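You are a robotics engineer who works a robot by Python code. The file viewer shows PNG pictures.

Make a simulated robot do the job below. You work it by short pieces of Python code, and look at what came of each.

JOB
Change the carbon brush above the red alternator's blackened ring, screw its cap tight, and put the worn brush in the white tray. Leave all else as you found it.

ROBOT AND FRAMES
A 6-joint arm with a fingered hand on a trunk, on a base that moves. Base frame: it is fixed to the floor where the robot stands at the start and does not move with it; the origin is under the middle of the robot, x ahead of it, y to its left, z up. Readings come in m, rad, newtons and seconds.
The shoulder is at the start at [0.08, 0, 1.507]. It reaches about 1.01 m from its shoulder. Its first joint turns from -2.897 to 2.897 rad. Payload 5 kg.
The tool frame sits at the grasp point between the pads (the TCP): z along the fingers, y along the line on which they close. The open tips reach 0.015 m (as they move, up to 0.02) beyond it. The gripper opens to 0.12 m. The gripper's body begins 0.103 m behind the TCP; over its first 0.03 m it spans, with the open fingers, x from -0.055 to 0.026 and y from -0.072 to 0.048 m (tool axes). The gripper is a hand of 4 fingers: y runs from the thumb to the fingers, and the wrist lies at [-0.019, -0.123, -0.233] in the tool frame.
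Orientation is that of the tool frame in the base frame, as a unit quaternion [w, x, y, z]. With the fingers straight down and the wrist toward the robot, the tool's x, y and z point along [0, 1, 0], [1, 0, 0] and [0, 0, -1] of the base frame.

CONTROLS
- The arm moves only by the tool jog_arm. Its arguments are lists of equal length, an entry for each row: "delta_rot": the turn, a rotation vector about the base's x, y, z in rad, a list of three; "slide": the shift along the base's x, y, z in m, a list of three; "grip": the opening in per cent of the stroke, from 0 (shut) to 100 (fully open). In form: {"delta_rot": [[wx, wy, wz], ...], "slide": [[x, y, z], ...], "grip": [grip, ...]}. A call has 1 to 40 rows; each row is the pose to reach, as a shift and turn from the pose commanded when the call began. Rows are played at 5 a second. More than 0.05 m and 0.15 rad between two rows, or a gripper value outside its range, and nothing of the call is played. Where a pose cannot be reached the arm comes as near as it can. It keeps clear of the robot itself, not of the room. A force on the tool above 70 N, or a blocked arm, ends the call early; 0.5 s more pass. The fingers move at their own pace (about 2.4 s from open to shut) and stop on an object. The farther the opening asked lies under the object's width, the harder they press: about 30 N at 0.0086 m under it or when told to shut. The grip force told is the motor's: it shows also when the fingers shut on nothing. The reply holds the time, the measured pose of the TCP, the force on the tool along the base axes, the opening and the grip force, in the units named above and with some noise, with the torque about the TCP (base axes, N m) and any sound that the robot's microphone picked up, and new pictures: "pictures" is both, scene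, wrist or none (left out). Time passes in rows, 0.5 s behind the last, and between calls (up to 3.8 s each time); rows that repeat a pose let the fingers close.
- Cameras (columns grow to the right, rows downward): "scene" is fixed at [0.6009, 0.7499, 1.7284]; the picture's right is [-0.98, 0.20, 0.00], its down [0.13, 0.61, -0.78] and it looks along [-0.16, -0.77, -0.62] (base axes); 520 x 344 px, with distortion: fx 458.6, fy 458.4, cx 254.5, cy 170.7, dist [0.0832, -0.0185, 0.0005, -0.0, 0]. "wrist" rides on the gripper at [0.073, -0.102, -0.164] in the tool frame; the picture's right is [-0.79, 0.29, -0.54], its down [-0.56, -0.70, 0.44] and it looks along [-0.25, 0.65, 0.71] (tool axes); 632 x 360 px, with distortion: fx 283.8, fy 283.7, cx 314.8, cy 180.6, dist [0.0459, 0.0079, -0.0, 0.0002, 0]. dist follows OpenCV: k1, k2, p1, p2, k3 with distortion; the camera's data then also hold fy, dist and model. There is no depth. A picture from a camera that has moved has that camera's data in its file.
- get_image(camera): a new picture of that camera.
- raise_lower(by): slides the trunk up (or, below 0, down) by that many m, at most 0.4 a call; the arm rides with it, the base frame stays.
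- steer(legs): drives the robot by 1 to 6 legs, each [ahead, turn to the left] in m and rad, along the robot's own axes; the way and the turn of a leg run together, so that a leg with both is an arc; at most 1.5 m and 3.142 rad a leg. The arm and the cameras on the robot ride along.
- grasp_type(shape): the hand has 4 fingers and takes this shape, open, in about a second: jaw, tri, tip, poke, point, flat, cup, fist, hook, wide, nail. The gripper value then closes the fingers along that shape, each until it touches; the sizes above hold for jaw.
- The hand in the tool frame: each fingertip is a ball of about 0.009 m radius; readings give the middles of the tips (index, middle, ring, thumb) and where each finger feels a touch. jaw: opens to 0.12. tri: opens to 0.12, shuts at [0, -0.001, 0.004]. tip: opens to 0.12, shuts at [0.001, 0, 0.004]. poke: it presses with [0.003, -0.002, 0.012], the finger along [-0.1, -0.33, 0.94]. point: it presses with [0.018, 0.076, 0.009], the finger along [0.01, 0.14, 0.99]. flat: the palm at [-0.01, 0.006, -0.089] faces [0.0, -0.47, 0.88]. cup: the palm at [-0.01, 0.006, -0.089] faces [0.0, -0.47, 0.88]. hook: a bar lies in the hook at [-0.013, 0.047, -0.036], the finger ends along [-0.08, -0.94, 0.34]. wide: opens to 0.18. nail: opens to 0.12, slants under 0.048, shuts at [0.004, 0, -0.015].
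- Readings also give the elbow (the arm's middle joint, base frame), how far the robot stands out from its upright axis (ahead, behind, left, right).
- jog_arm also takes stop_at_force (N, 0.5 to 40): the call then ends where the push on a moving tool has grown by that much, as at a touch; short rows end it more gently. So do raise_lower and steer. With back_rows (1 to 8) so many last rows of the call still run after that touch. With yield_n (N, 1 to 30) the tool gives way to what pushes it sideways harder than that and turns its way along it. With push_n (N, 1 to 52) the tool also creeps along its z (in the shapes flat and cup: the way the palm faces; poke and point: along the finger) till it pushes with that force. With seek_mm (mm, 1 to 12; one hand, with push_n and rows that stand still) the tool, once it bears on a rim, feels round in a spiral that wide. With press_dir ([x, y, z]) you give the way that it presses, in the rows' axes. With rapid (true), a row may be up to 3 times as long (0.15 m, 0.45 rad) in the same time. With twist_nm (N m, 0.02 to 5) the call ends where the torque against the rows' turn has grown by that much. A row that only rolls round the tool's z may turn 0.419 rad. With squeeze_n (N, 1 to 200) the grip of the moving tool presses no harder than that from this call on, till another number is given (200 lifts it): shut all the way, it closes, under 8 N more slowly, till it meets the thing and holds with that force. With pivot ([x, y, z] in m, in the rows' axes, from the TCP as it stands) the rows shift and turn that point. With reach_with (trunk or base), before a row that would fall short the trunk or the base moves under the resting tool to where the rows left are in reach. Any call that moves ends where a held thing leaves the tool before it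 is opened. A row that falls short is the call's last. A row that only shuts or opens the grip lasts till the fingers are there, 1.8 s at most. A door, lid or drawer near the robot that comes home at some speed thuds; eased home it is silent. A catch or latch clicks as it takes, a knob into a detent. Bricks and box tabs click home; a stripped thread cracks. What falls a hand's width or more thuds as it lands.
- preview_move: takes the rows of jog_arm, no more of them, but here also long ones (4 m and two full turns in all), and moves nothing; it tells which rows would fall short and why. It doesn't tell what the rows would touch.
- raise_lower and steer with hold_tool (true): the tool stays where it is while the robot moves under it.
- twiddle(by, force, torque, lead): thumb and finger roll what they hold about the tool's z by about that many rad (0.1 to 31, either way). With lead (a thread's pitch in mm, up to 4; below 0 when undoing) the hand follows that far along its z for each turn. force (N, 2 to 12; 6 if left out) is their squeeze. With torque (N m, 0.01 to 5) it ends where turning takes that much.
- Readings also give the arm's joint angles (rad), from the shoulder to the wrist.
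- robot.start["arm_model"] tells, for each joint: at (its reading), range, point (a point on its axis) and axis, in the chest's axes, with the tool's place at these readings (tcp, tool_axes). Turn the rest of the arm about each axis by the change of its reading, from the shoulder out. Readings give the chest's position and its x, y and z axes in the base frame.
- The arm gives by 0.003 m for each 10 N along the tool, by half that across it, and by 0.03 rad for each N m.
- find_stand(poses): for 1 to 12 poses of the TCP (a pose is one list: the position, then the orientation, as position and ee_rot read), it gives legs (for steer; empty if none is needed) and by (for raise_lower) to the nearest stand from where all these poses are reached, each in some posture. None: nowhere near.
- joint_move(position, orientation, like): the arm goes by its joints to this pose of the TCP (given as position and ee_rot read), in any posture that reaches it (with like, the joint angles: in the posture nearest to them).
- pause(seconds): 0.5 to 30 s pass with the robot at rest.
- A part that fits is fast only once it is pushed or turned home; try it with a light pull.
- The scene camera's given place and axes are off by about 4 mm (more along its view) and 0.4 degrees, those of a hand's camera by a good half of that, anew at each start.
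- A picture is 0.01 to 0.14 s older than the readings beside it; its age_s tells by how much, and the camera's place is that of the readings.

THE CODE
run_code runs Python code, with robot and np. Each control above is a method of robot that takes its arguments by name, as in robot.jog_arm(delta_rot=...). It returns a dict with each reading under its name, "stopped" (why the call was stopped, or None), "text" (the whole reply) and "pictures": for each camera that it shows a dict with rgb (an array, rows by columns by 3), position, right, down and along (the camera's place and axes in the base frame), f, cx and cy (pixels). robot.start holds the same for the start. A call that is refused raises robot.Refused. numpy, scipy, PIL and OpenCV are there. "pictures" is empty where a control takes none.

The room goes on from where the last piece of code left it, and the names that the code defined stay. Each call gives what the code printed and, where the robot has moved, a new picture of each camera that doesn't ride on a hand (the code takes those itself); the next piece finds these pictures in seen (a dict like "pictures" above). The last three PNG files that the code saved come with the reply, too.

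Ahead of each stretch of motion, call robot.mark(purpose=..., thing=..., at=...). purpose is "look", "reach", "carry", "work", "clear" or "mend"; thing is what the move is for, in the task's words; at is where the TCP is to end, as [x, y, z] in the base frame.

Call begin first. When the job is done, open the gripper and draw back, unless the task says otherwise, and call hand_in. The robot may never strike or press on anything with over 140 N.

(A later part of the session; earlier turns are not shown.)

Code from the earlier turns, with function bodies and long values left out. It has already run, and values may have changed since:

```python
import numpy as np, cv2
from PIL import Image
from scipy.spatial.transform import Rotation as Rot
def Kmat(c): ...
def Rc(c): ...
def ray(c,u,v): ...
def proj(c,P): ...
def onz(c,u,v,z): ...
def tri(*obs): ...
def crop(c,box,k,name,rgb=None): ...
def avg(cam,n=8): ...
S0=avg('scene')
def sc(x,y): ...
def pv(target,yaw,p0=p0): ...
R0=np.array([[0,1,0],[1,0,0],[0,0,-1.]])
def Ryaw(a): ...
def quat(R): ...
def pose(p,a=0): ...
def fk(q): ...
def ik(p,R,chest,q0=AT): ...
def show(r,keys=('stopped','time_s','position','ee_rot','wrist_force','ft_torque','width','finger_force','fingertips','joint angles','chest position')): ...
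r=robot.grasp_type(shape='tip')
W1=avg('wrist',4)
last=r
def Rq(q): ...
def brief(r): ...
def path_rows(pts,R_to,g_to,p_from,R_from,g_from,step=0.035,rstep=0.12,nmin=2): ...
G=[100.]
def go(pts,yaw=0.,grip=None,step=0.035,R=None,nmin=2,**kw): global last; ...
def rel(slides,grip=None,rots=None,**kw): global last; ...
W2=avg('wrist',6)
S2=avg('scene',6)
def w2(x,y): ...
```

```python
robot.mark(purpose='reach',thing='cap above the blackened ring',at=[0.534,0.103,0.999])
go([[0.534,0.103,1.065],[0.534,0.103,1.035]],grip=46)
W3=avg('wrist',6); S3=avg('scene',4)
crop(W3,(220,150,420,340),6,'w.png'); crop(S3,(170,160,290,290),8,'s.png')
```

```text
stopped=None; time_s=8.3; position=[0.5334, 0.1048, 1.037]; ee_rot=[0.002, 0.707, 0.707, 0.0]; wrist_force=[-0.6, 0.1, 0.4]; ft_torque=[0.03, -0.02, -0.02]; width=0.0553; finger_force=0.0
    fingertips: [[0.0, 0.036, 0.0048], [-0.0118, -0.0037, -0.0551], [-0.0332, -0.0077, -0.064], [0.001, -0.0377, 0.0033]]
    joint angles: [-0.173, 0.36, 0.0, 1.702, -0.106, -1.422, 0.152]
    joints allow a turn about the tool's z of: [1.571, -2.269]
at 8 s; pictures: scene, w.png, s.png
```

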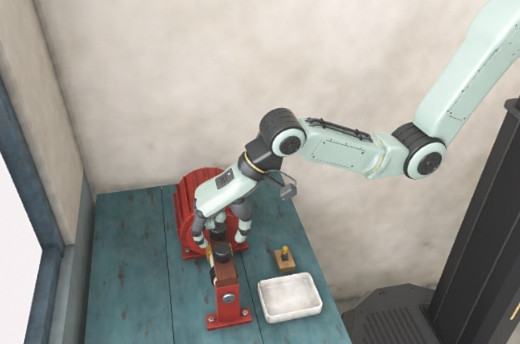

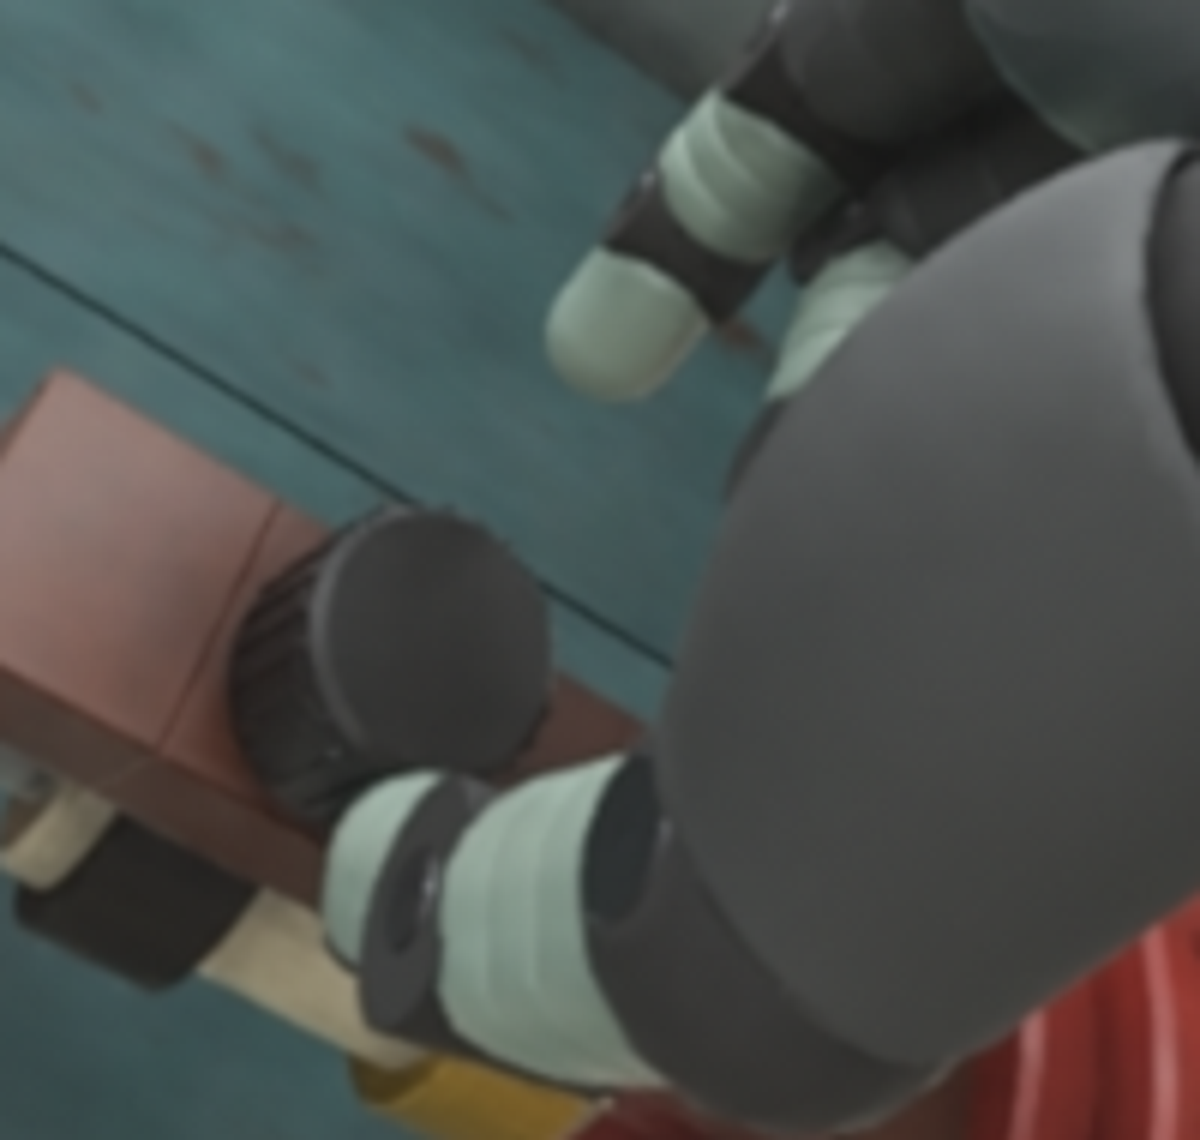

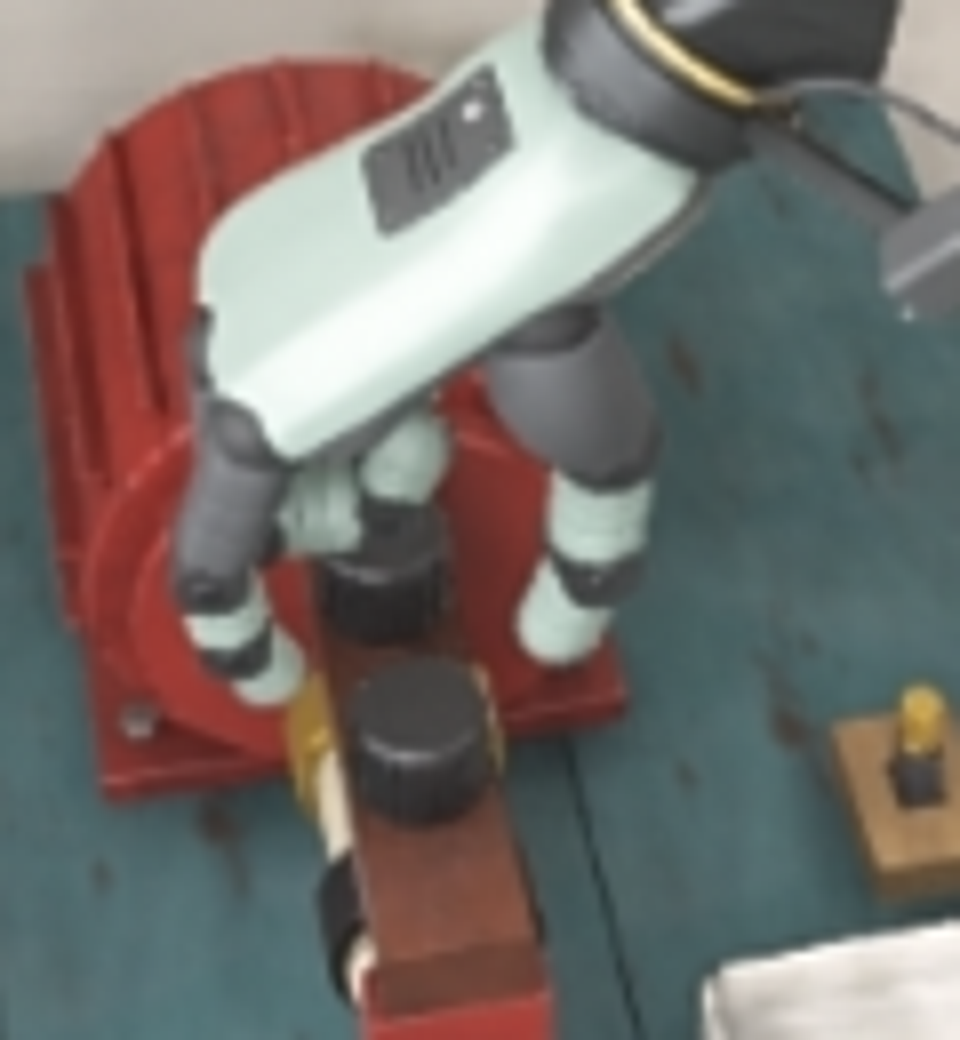

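```python
from PIL import ImageDraw
def circ(c,r,n=48,R=np.eye(3)):
    t=np.linspace(0,2*np.pi,n+1); return np.array(c)+(np.c_[r*np.cos(t),r*np.sin(t),0*t])@R.T
def ball(cam,c,r):
    d=np.array(c)-cam['position'];d/=np.linalg.norm(d);a=np.cross(d,[0,0,1]);a/=np.linalg.norm(a);b=np.cross(d,a)
    return circ(c,r,R=np.c_[a,b,d])
def overlay(c,box,k,name,curves,gamma=1.0):
    rgb=(255*(c['rgb']/255.)**gamma).astype(np.uint8)
    im=Image.fromarray(rgb).crop(box); im=im.resize((im.width*k,im.height*k),Image.BICUBIC); d=ImageDraw.Draw(im)
    for cv in curves:
        p=np.atleast_2d(proj(c,cv)); p=(p+0.5-np.array(box[:2]))*k
        if len(p)==1: d.ellipse([p[0,0]-2,p[0,1]-2,p[0,0]+2,p[0,1]+2],fill=(255,0,255))
        else: d.line([tuple(x) for x in p],fill=(0,255,0),width=1)
    im.save(name)
def tips(r): return np.array(r['position'])+np.array(r['fingertips'])@Rq(r['ee_rot']).T
def cp(box,k): return lambda x,y:(box[0]+x/k-.5,box[1]+y/k-.5)
f3=cp((220,150),6); f2=cp((90,105),6)
print(tri((W3,*f3(433,644)),(W2,*f2(713,254))))
print(tri((W3,*f3(433,644)),(W2,*f2(713,254)),(S0,*sc(293,350))))
print(tri((W3,*f3(60,367)),(W2,*f2(441,73))))
T=tips(last);C=np.array([0.5339,0.103,1.0065])
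for c,box,k,nm in ((W3,(220,150,420,340),6,'w.png'),(S3,(170,190,270,290),10,'s.png'),(W2,(160,115,300,225),8,'w2.png')):
    overlay(c,box,k,nm,[circ(C,0.017),circ(C-[0,0,0.022],0.017)]+([ball(c,T[0],0.009),ball(c,T[3],0.009)] if c is not W2 else []),0.7)
```

```text
(array([0.5299, 0.1028, 1.0096]), [0.0007, 0.0007])
(array([0.5331, 0.1021, 1.0056]), [0.0018, 0.0011, 0.0013])
(array([0.5505, 0.1584, 0.9819]), [0.0007, 0.0007])
at 8 s; pictures: w.png, s.png, w2.png
```

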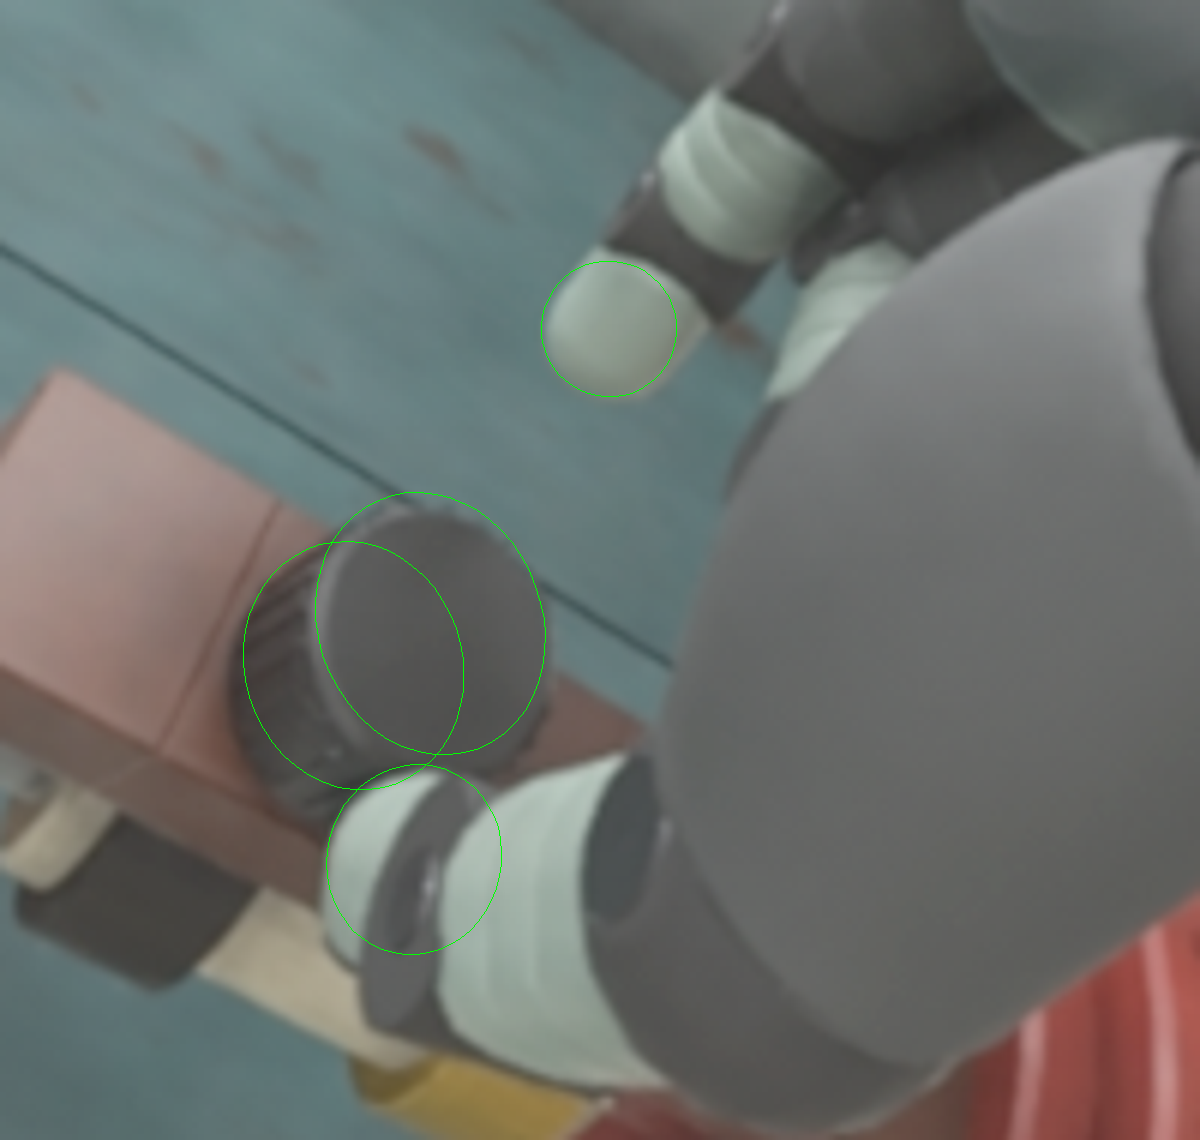

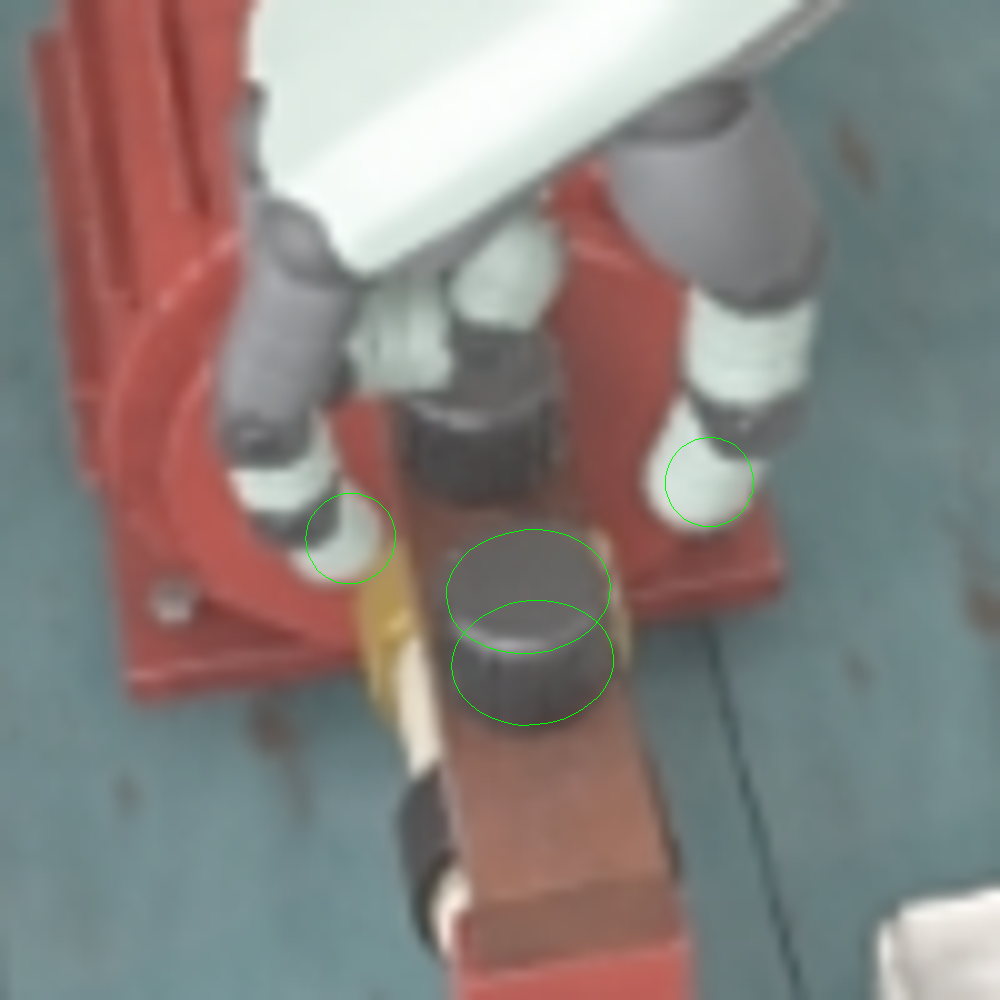

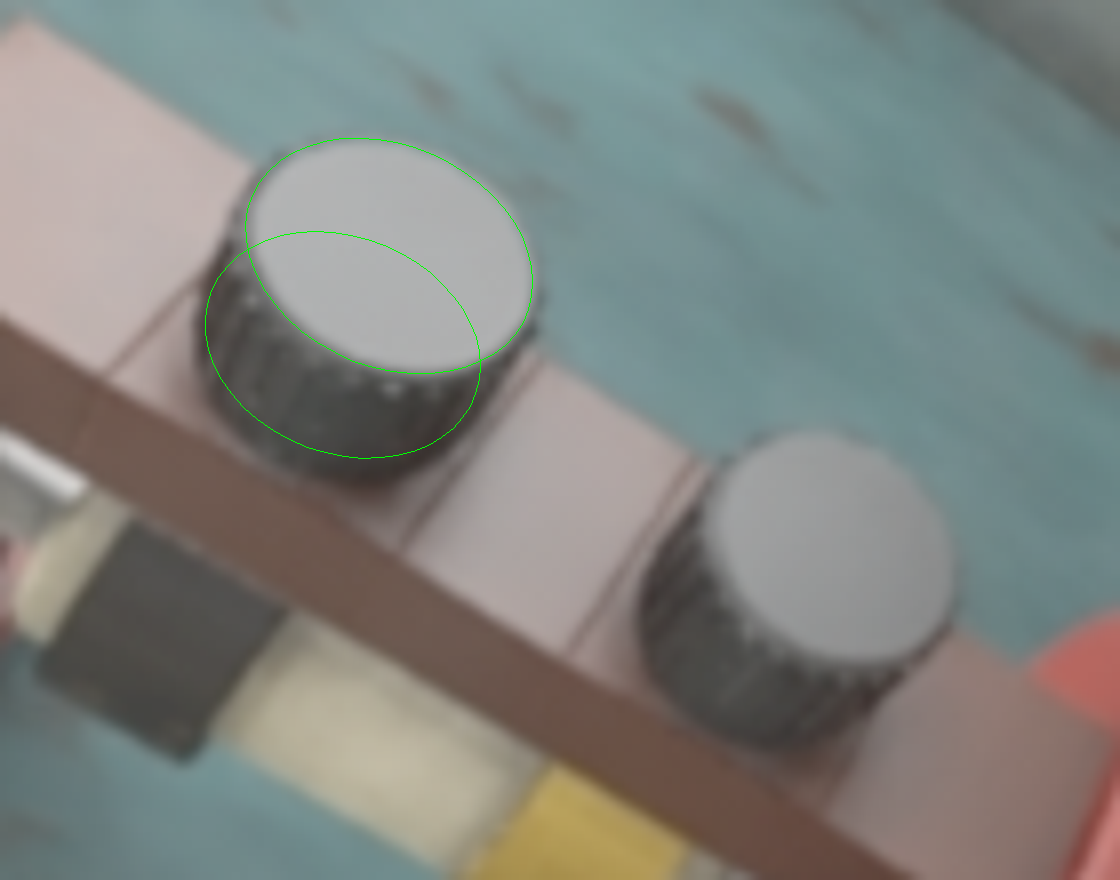

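```python
go([0.532,0.1022,1.000],step=0.02)
rel([[0,0,0]]*3,grip=0,squeeze_n=10)
print(tips(last))
W4=avg('wrist',4); S4=avg('scene',4)
crop(W4,(220,150,420,340),6,'w.png'); crop(S4,(170,190,270,290),8,'s.png')
```

```text
stopped=None; time_s=9.3; position=[0.5331, 0.0998, 0.9977]; ee_rot=[0.002, 0.707, 0.707, 0.0]; wrist_force=[-0.4, 0.1, 0.6]; ft_torque=[-0.01, 0.01, 0.06]; width=0.0553; finger_force=0.0
    fingertips: [[0.0, 0.036, 0.0048], [-0.0118, -0.0037, -0.0551], [-0.0332, -0.0077, -0.064], [0.001, -0.0377, 0.0033]]
    joint angles: [-0.166, 0.326, 0.0, 1.637, -0.103, -1.325, 0.155]
    joints allow a turn about the tool's z of: [2.094, -2.094]
stopped=None; time_s=11.6; position=[0.5335, 0.0996, 0.998]; ee_rot=[0.002, 0.707, 0.707, 0.0]; wrist_force=[0.4, -1.0, 0.4]; ft_torque=[0.03, 0.02, 0.01]; width=0.0318; finger_force=9.7
    mean force: [0.49, -0.29, 0.05]
    fingertips: [[0.0007, 0.0245, 0.005], [-0.0101, -0.0036, -0.0665], [-0.0333, -0.0064, -0.0737], [0.0003, -0.0247, 0.0028]]
    touch: [[0.0024, 0.0183, 0.005], -, -, [0.0009, -0.0176, 0.0027]]
    joint angles: [-0.166, 0.326, 0.0, 1.637, -0.105, -1.323, 0.157]
    joints allow a turn about the tool's z of: [2.094, -2.094]
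[[0.558  0.1003 0.9931]
 [0.5297 0.0897 1.0645]
 [0.5269 0.0665 1.0718]
 [0.5088 0.0999 0.9951]]
at 12 s; pictures: scene, w.png, s.png
```

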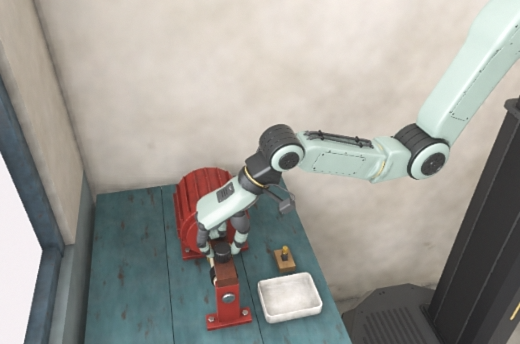

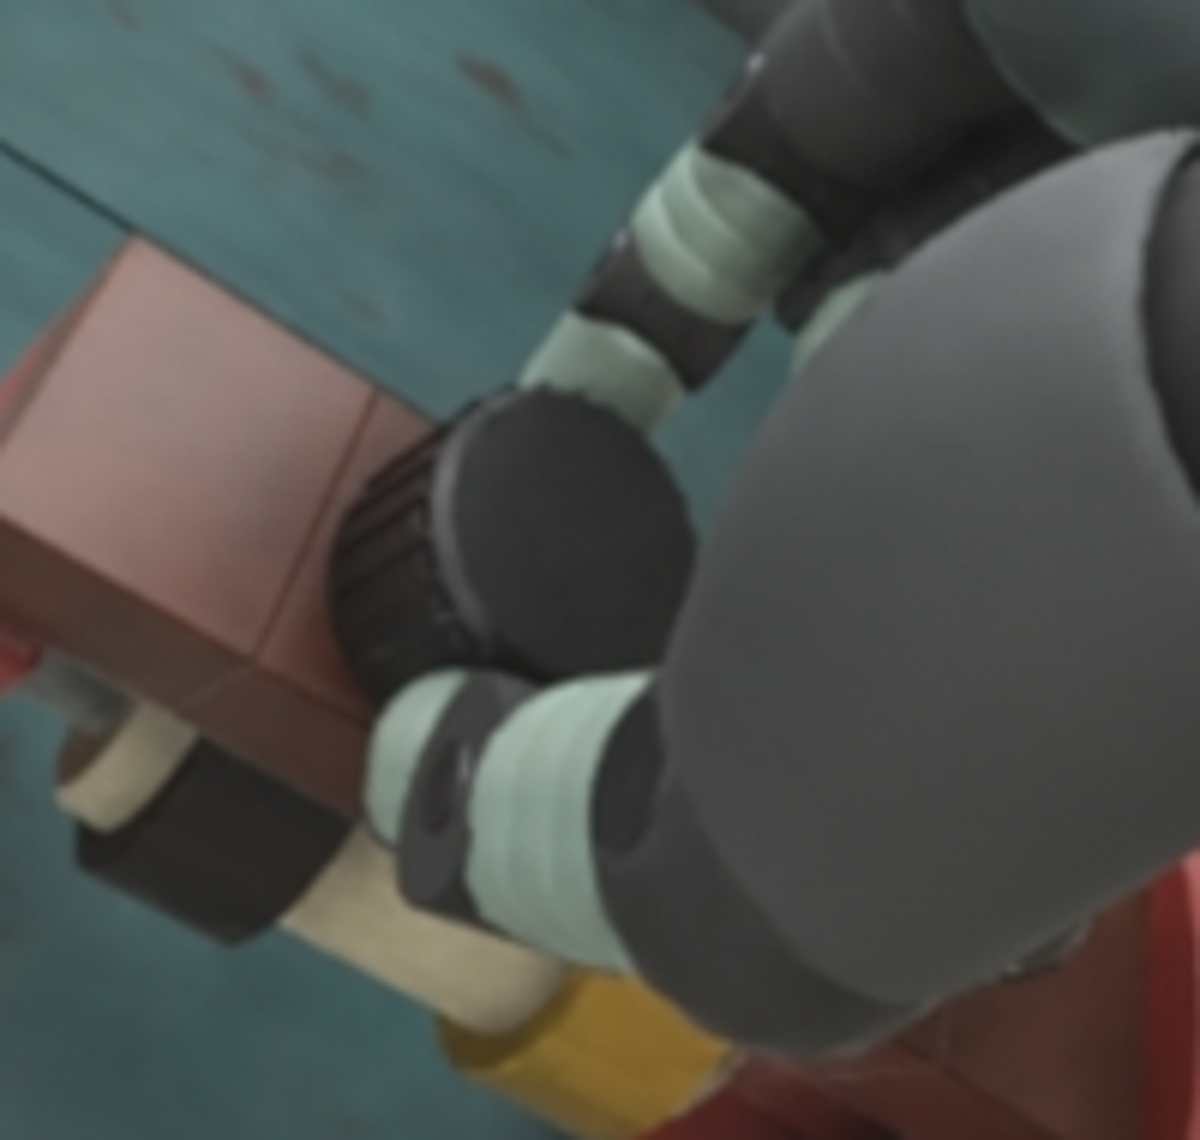

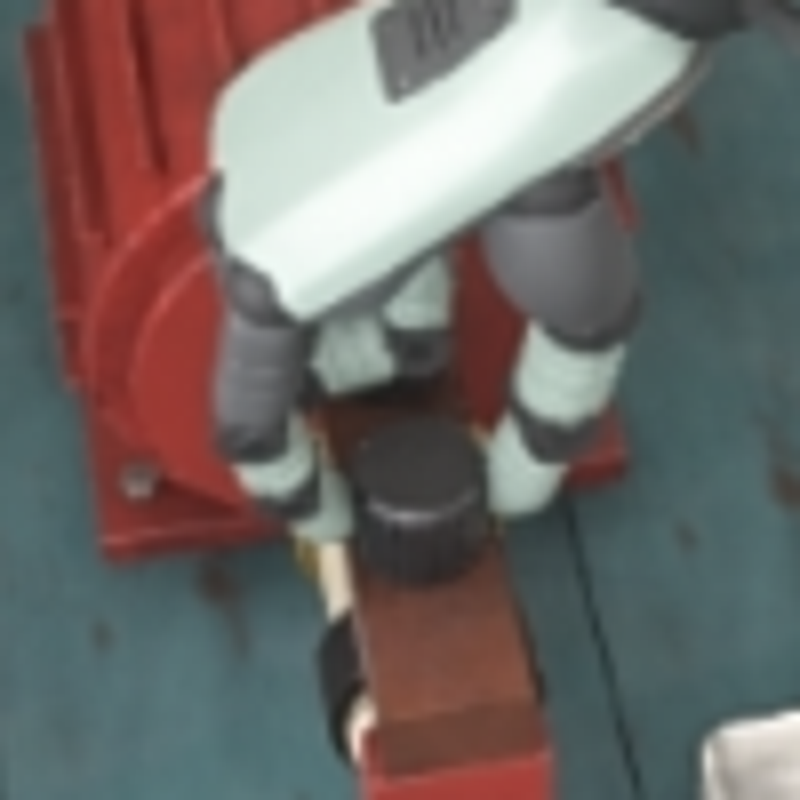

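```python
f4=f3
print(tri((W4,*f4(566,532)),(W2,*f2(713,254))))
print(tri((W4,*f4(135,233)),(W2,*f2(441,73)),(W3,*f3(60,367))))
for z in (1.005,1.0065,1.008,1.0095): print(onz(W4,*f4(566,532),z),onz(S4,*sc(293,350),z))
T=tips(last);C=np.array([0.5335,0.1022,1.006])
for c,box,k,nm in ((W4,(260,180,380,300),9,'w.png'),(S4,(190,220,260,280),14,'s.png')):
    overlay(c,box,k,nm,[circ(C,0.0175),circ(C-[0,0,0.025],0.0175)]+([ball(c,T[0],0.009),ball(c,T[3],0.009)] if c is not W2 else []),0.6)
```

```text
(array([0.5323, 0.103 , 1.0065]), [0.0006, 0.0006])
(array([0.5512, 0.1589, 0.9804]), [0.0007, 0.0009, 0.0007])
[0.5326 0.1026 1.005 ] [0.5343 0.101  1.005 ]
[0.5316 0.1032 1.0065] [0.5344 0.1023 1.0065]
[0.5306 0.1039 1.008 ] [0.5345 0.1037 1.008 ]
[0.5297 0.1046 1.0095] [0.5347 0.105  1.0095]
at 12 s; pictures: w.png, s.png
```

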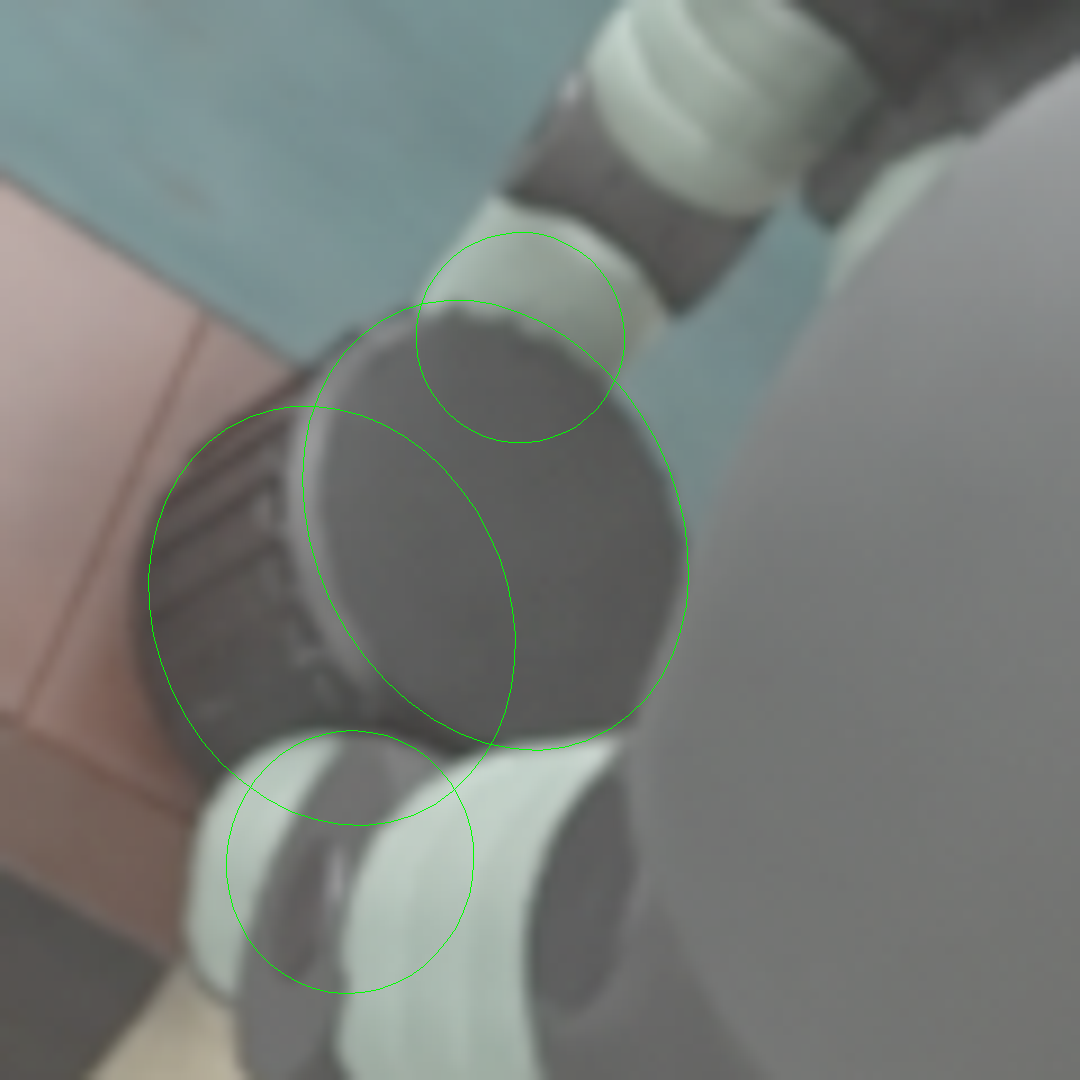

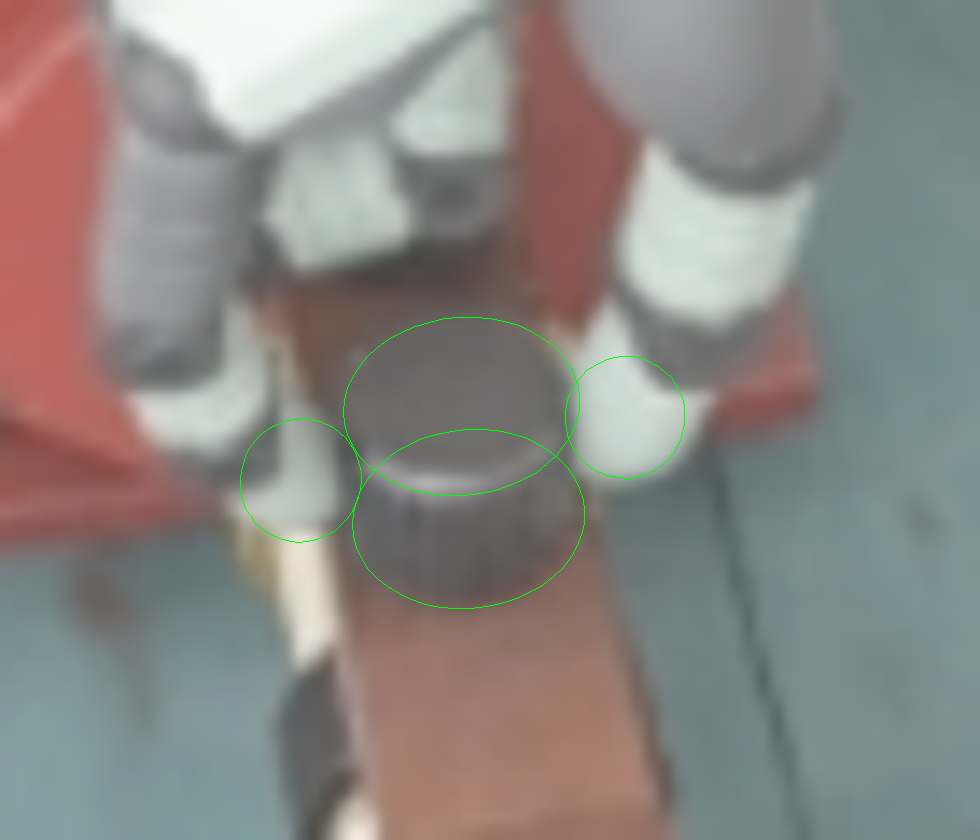

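```python
robot.mark(purpose='work',thing='cap above the blackened ring',at=[0.533,0.1025,1.005])
rel([[0,0,0],[-0.0003,0.0026,0.001]],grip=33)
last=robot.twiddle(by=-9.5,force=10,torque=1.0,lead=-3); print(last['text'])
W5=avg('wrist',4); S5=avg('scene',4)
crop(W5,(220,150,420,340),6,'w.png'); crop(S5,(170,190,270,290),8,'s.png')
```

```text
stopped=None; time_s=13.1; position=[0.5337, 0.1037, 0.999]; ee_rot=[0.002, 0.707, 0.707, 0.001]; wrist_force=[0.3, -0.5, 0.4]; ft_torque=[0.0, 0.01, 0.02]; width=0.041; finger_force=0.1
    fingertips: [[0.0012, 0.0292, 0.0054], [-0.0111, -0.0046, -0.0566], [-0.0332, -0.0072, -0.0666], [-0.0001, -0.0283, 0.0035]]
    joint angles: [-0.171, 0.33, 0.0, 1.637, -0.106, -1.326, 0.161]
    joints allow a turn about the tool's z of: [2.094, -2.094]
time_s: 29.3
position: [0.5152, 0.0924, 1.0074]
ee_rot: [-0.008, -0.262, 0.965, 0.0]
wrist_force: [-2.6, -3.2, 0.0]
ft_torque: [0.01, 0.03, -0.01]
width: 0.0
finger_force: 1.5
shape: tip
fingertips: [[0.0026, 0.0086, 0.0042], [-0.0111, -0.0046, -0.0566], [-0.0332, -0.0072, -0.0666], [0.0032, -0.0092, 0.0047]]
touch: [[-0.003, 0.0034, 0.0043], -, -, [-0.0039, -0.0062, 0.0037]]
joint angles: [0.002, 0.873, 0.0, 0.7, 0.574, -1.895, -2.004]
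elbow: [0.2551, -0.0032, 1.2722]
trunk travel left (down, up): [-0.786, 0.054]
robot x, y, heading: [-0.1627, 0.0013, -0.006]
stands out: [0.805, 0.296, 0.338, 0.338]
chest position: [-0.1598, 0.001, 1.5099]
chest axes: [[1.0, -0.0014, 0.0003], [0.0014, 1.0, 0.0003], [-0.0003, -0.0003, 1.0]]
fingers rolled: -1.763
strokes: 3
stopped: it has come off its thread and is still held
at 29 s; pictures: scene, w.png, s.png
```

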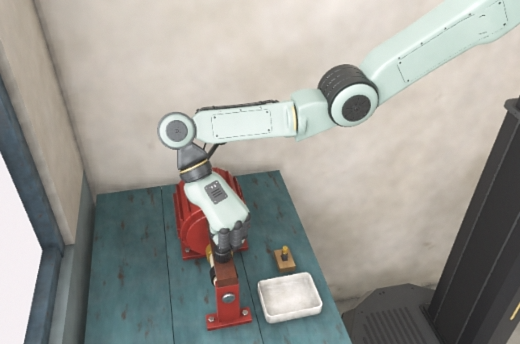

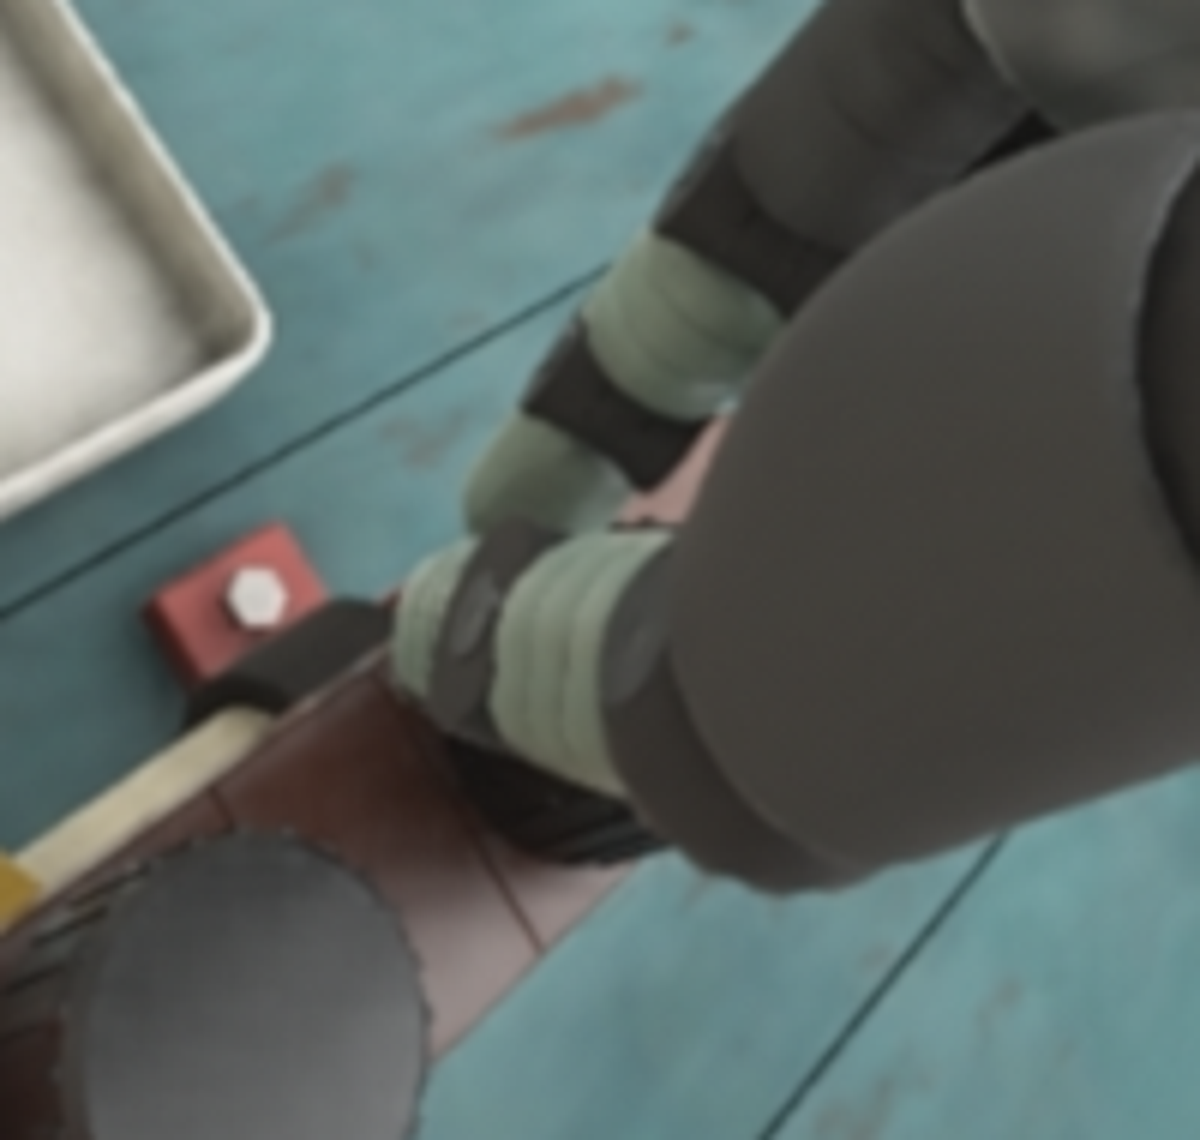

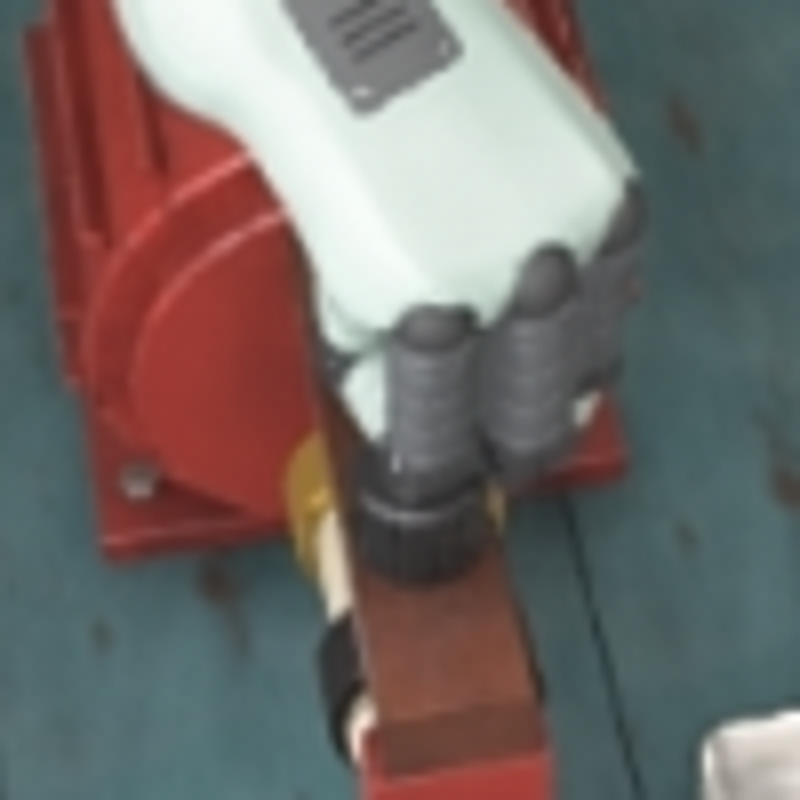

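```python
S5=avg('scene',12)
def prof(c): return c['rgb'][246:268,220:225].astype(float).mean((1,2))
for c in (S0,S2,S4,S5): print(prof(c).round(0))
def profr(c): return c['rgb'][256:268,220:225,0].astype(float).mean(1)
for c in (S0,S2,S4,S5): print(profr(c).round(0))
ims=[Image.fromarray((255*(c['rgb']/255.)**0.6).astype(np.uint8)).crop((205,232,240,272)).resize((560,640),Image.BICUBIC) for c in (S0,S5)]
o=Image.new('RGB',(1120,640));o.paste(ims[0],(0,0));o.paste(ims[1],(560,0));o.save('s.png')
crop(W5,(0,0,632,360),2,'w.png')
print(tips(last), Rot.from_matrix(Rq(last['ee_rot'])@R0.T).as_rotvec())
```

```text
[ 77.  77.  77.  76.  76.  76.  74.  84. 119.  89.  61.  53.  51.  49.
  47.  45.  46.  58.  75.  80.  83.  83.]
[ 77.  77.  77.  77.  77.  78.  76.  86. 119.  88.  61.  54.  52.  49.
  48.  46.  47.  59.  75.  80.  83.  84.]
[ 59.  60.  61.  62.  62.  62.  61.  75. 118.  86.  58.  51.  50.  49.
  48.  47.  47.  58.  72.  76.  79.  79.]
[109. 115. 100.  81.  76.  74.  63.  63. 105.  81.  57.  52.  51.  50.
  48.  46.  47.  58.  73.  77.  80.  81.]
[ 62.  55.  53.  51.  49.  49.  54.  75.  98. 107. 112. 113.]
[ 62.  55.  54.  51.  50.  50.  55.  76.  99. 108. 113. 114.]
[ 60.  53.  52.  51.  50.  50.  55.  73.  94. 103. 108. 109.]
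[ 58.  54.  52.  51.  50.  50.  55.  74.  96. 104. 109. 111.]
[[0.5085 0.0985 1.0033]
 [0.528  0.0943 1.0638]
 [0.5485 0.1033 1.0734]
 [0.517  0.0828 1.0027]] [0.0137 0.0137 2.101 ]
at 29 s; pictures: s.png, w.png
```

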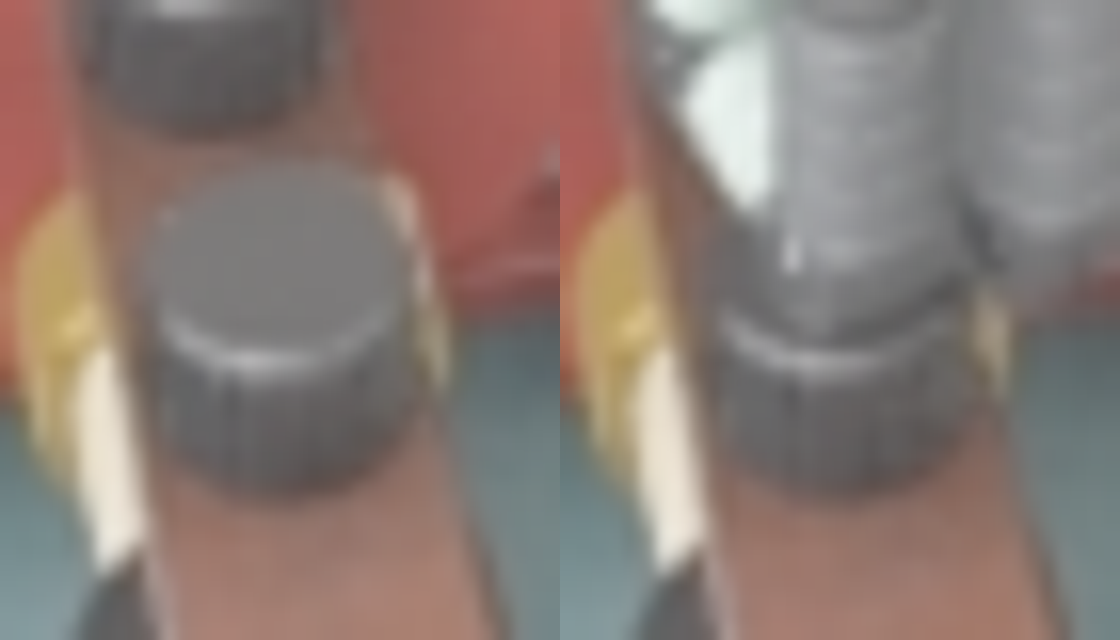

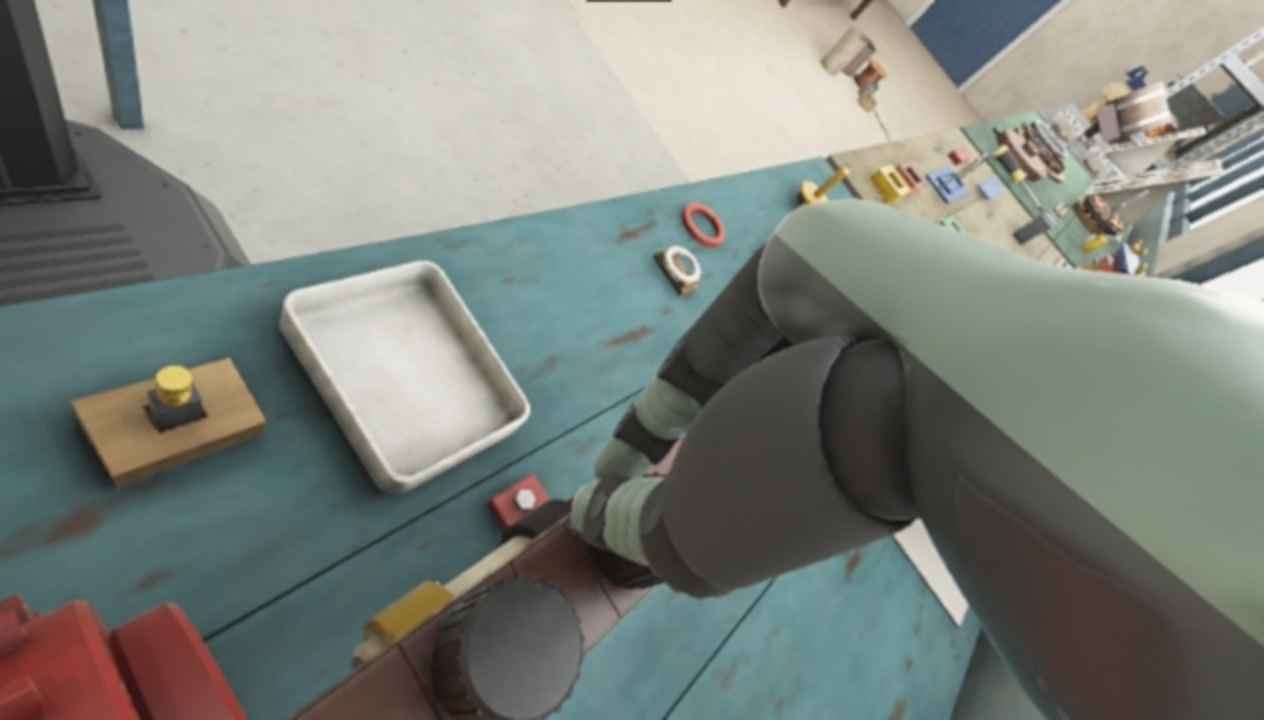

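```python
W5=avg('wrist',12)
overlay(W5,(25,165,145,255),10,'w.png',[],0.7)
overlay(S0,(265,235,305,280),22,'s.png',[],0.7)
p=np.array(last['position'])
rows=path_rows([p+[-0.002,-0.001,0.03],[0.533,0.103,1.04]],Ryaw(-1.25),45,p,Rq(last['ee_rot']),0)
print(len(rows['grip']));print(robot.preview_move(**rows)['text'])
```

```text
32
would fall short: row 7, 8, 9, 10, 11, 12, 13, 14, 15, 16, 17, 18, 19, 20, 21, 22, 23, 24, 25, 26, 27, 28, 29, 30, 31, 32 (row 7: the arm is stretched; short by 0.002 m and 0.122 rad; another posture of the arm reaches the last pose; with reach_with the robot looks for a place from which the rows are in reach)
fingertips at the last pose, as now bent (base frame): [[0.54, 0.098, 1.035], [0.522, 0.107, 1.097], [0.5, 0.103, 1.107], [0.534, 0.116, 1.036]]
at 29 s; pictures: scene, w.png, s.png
```

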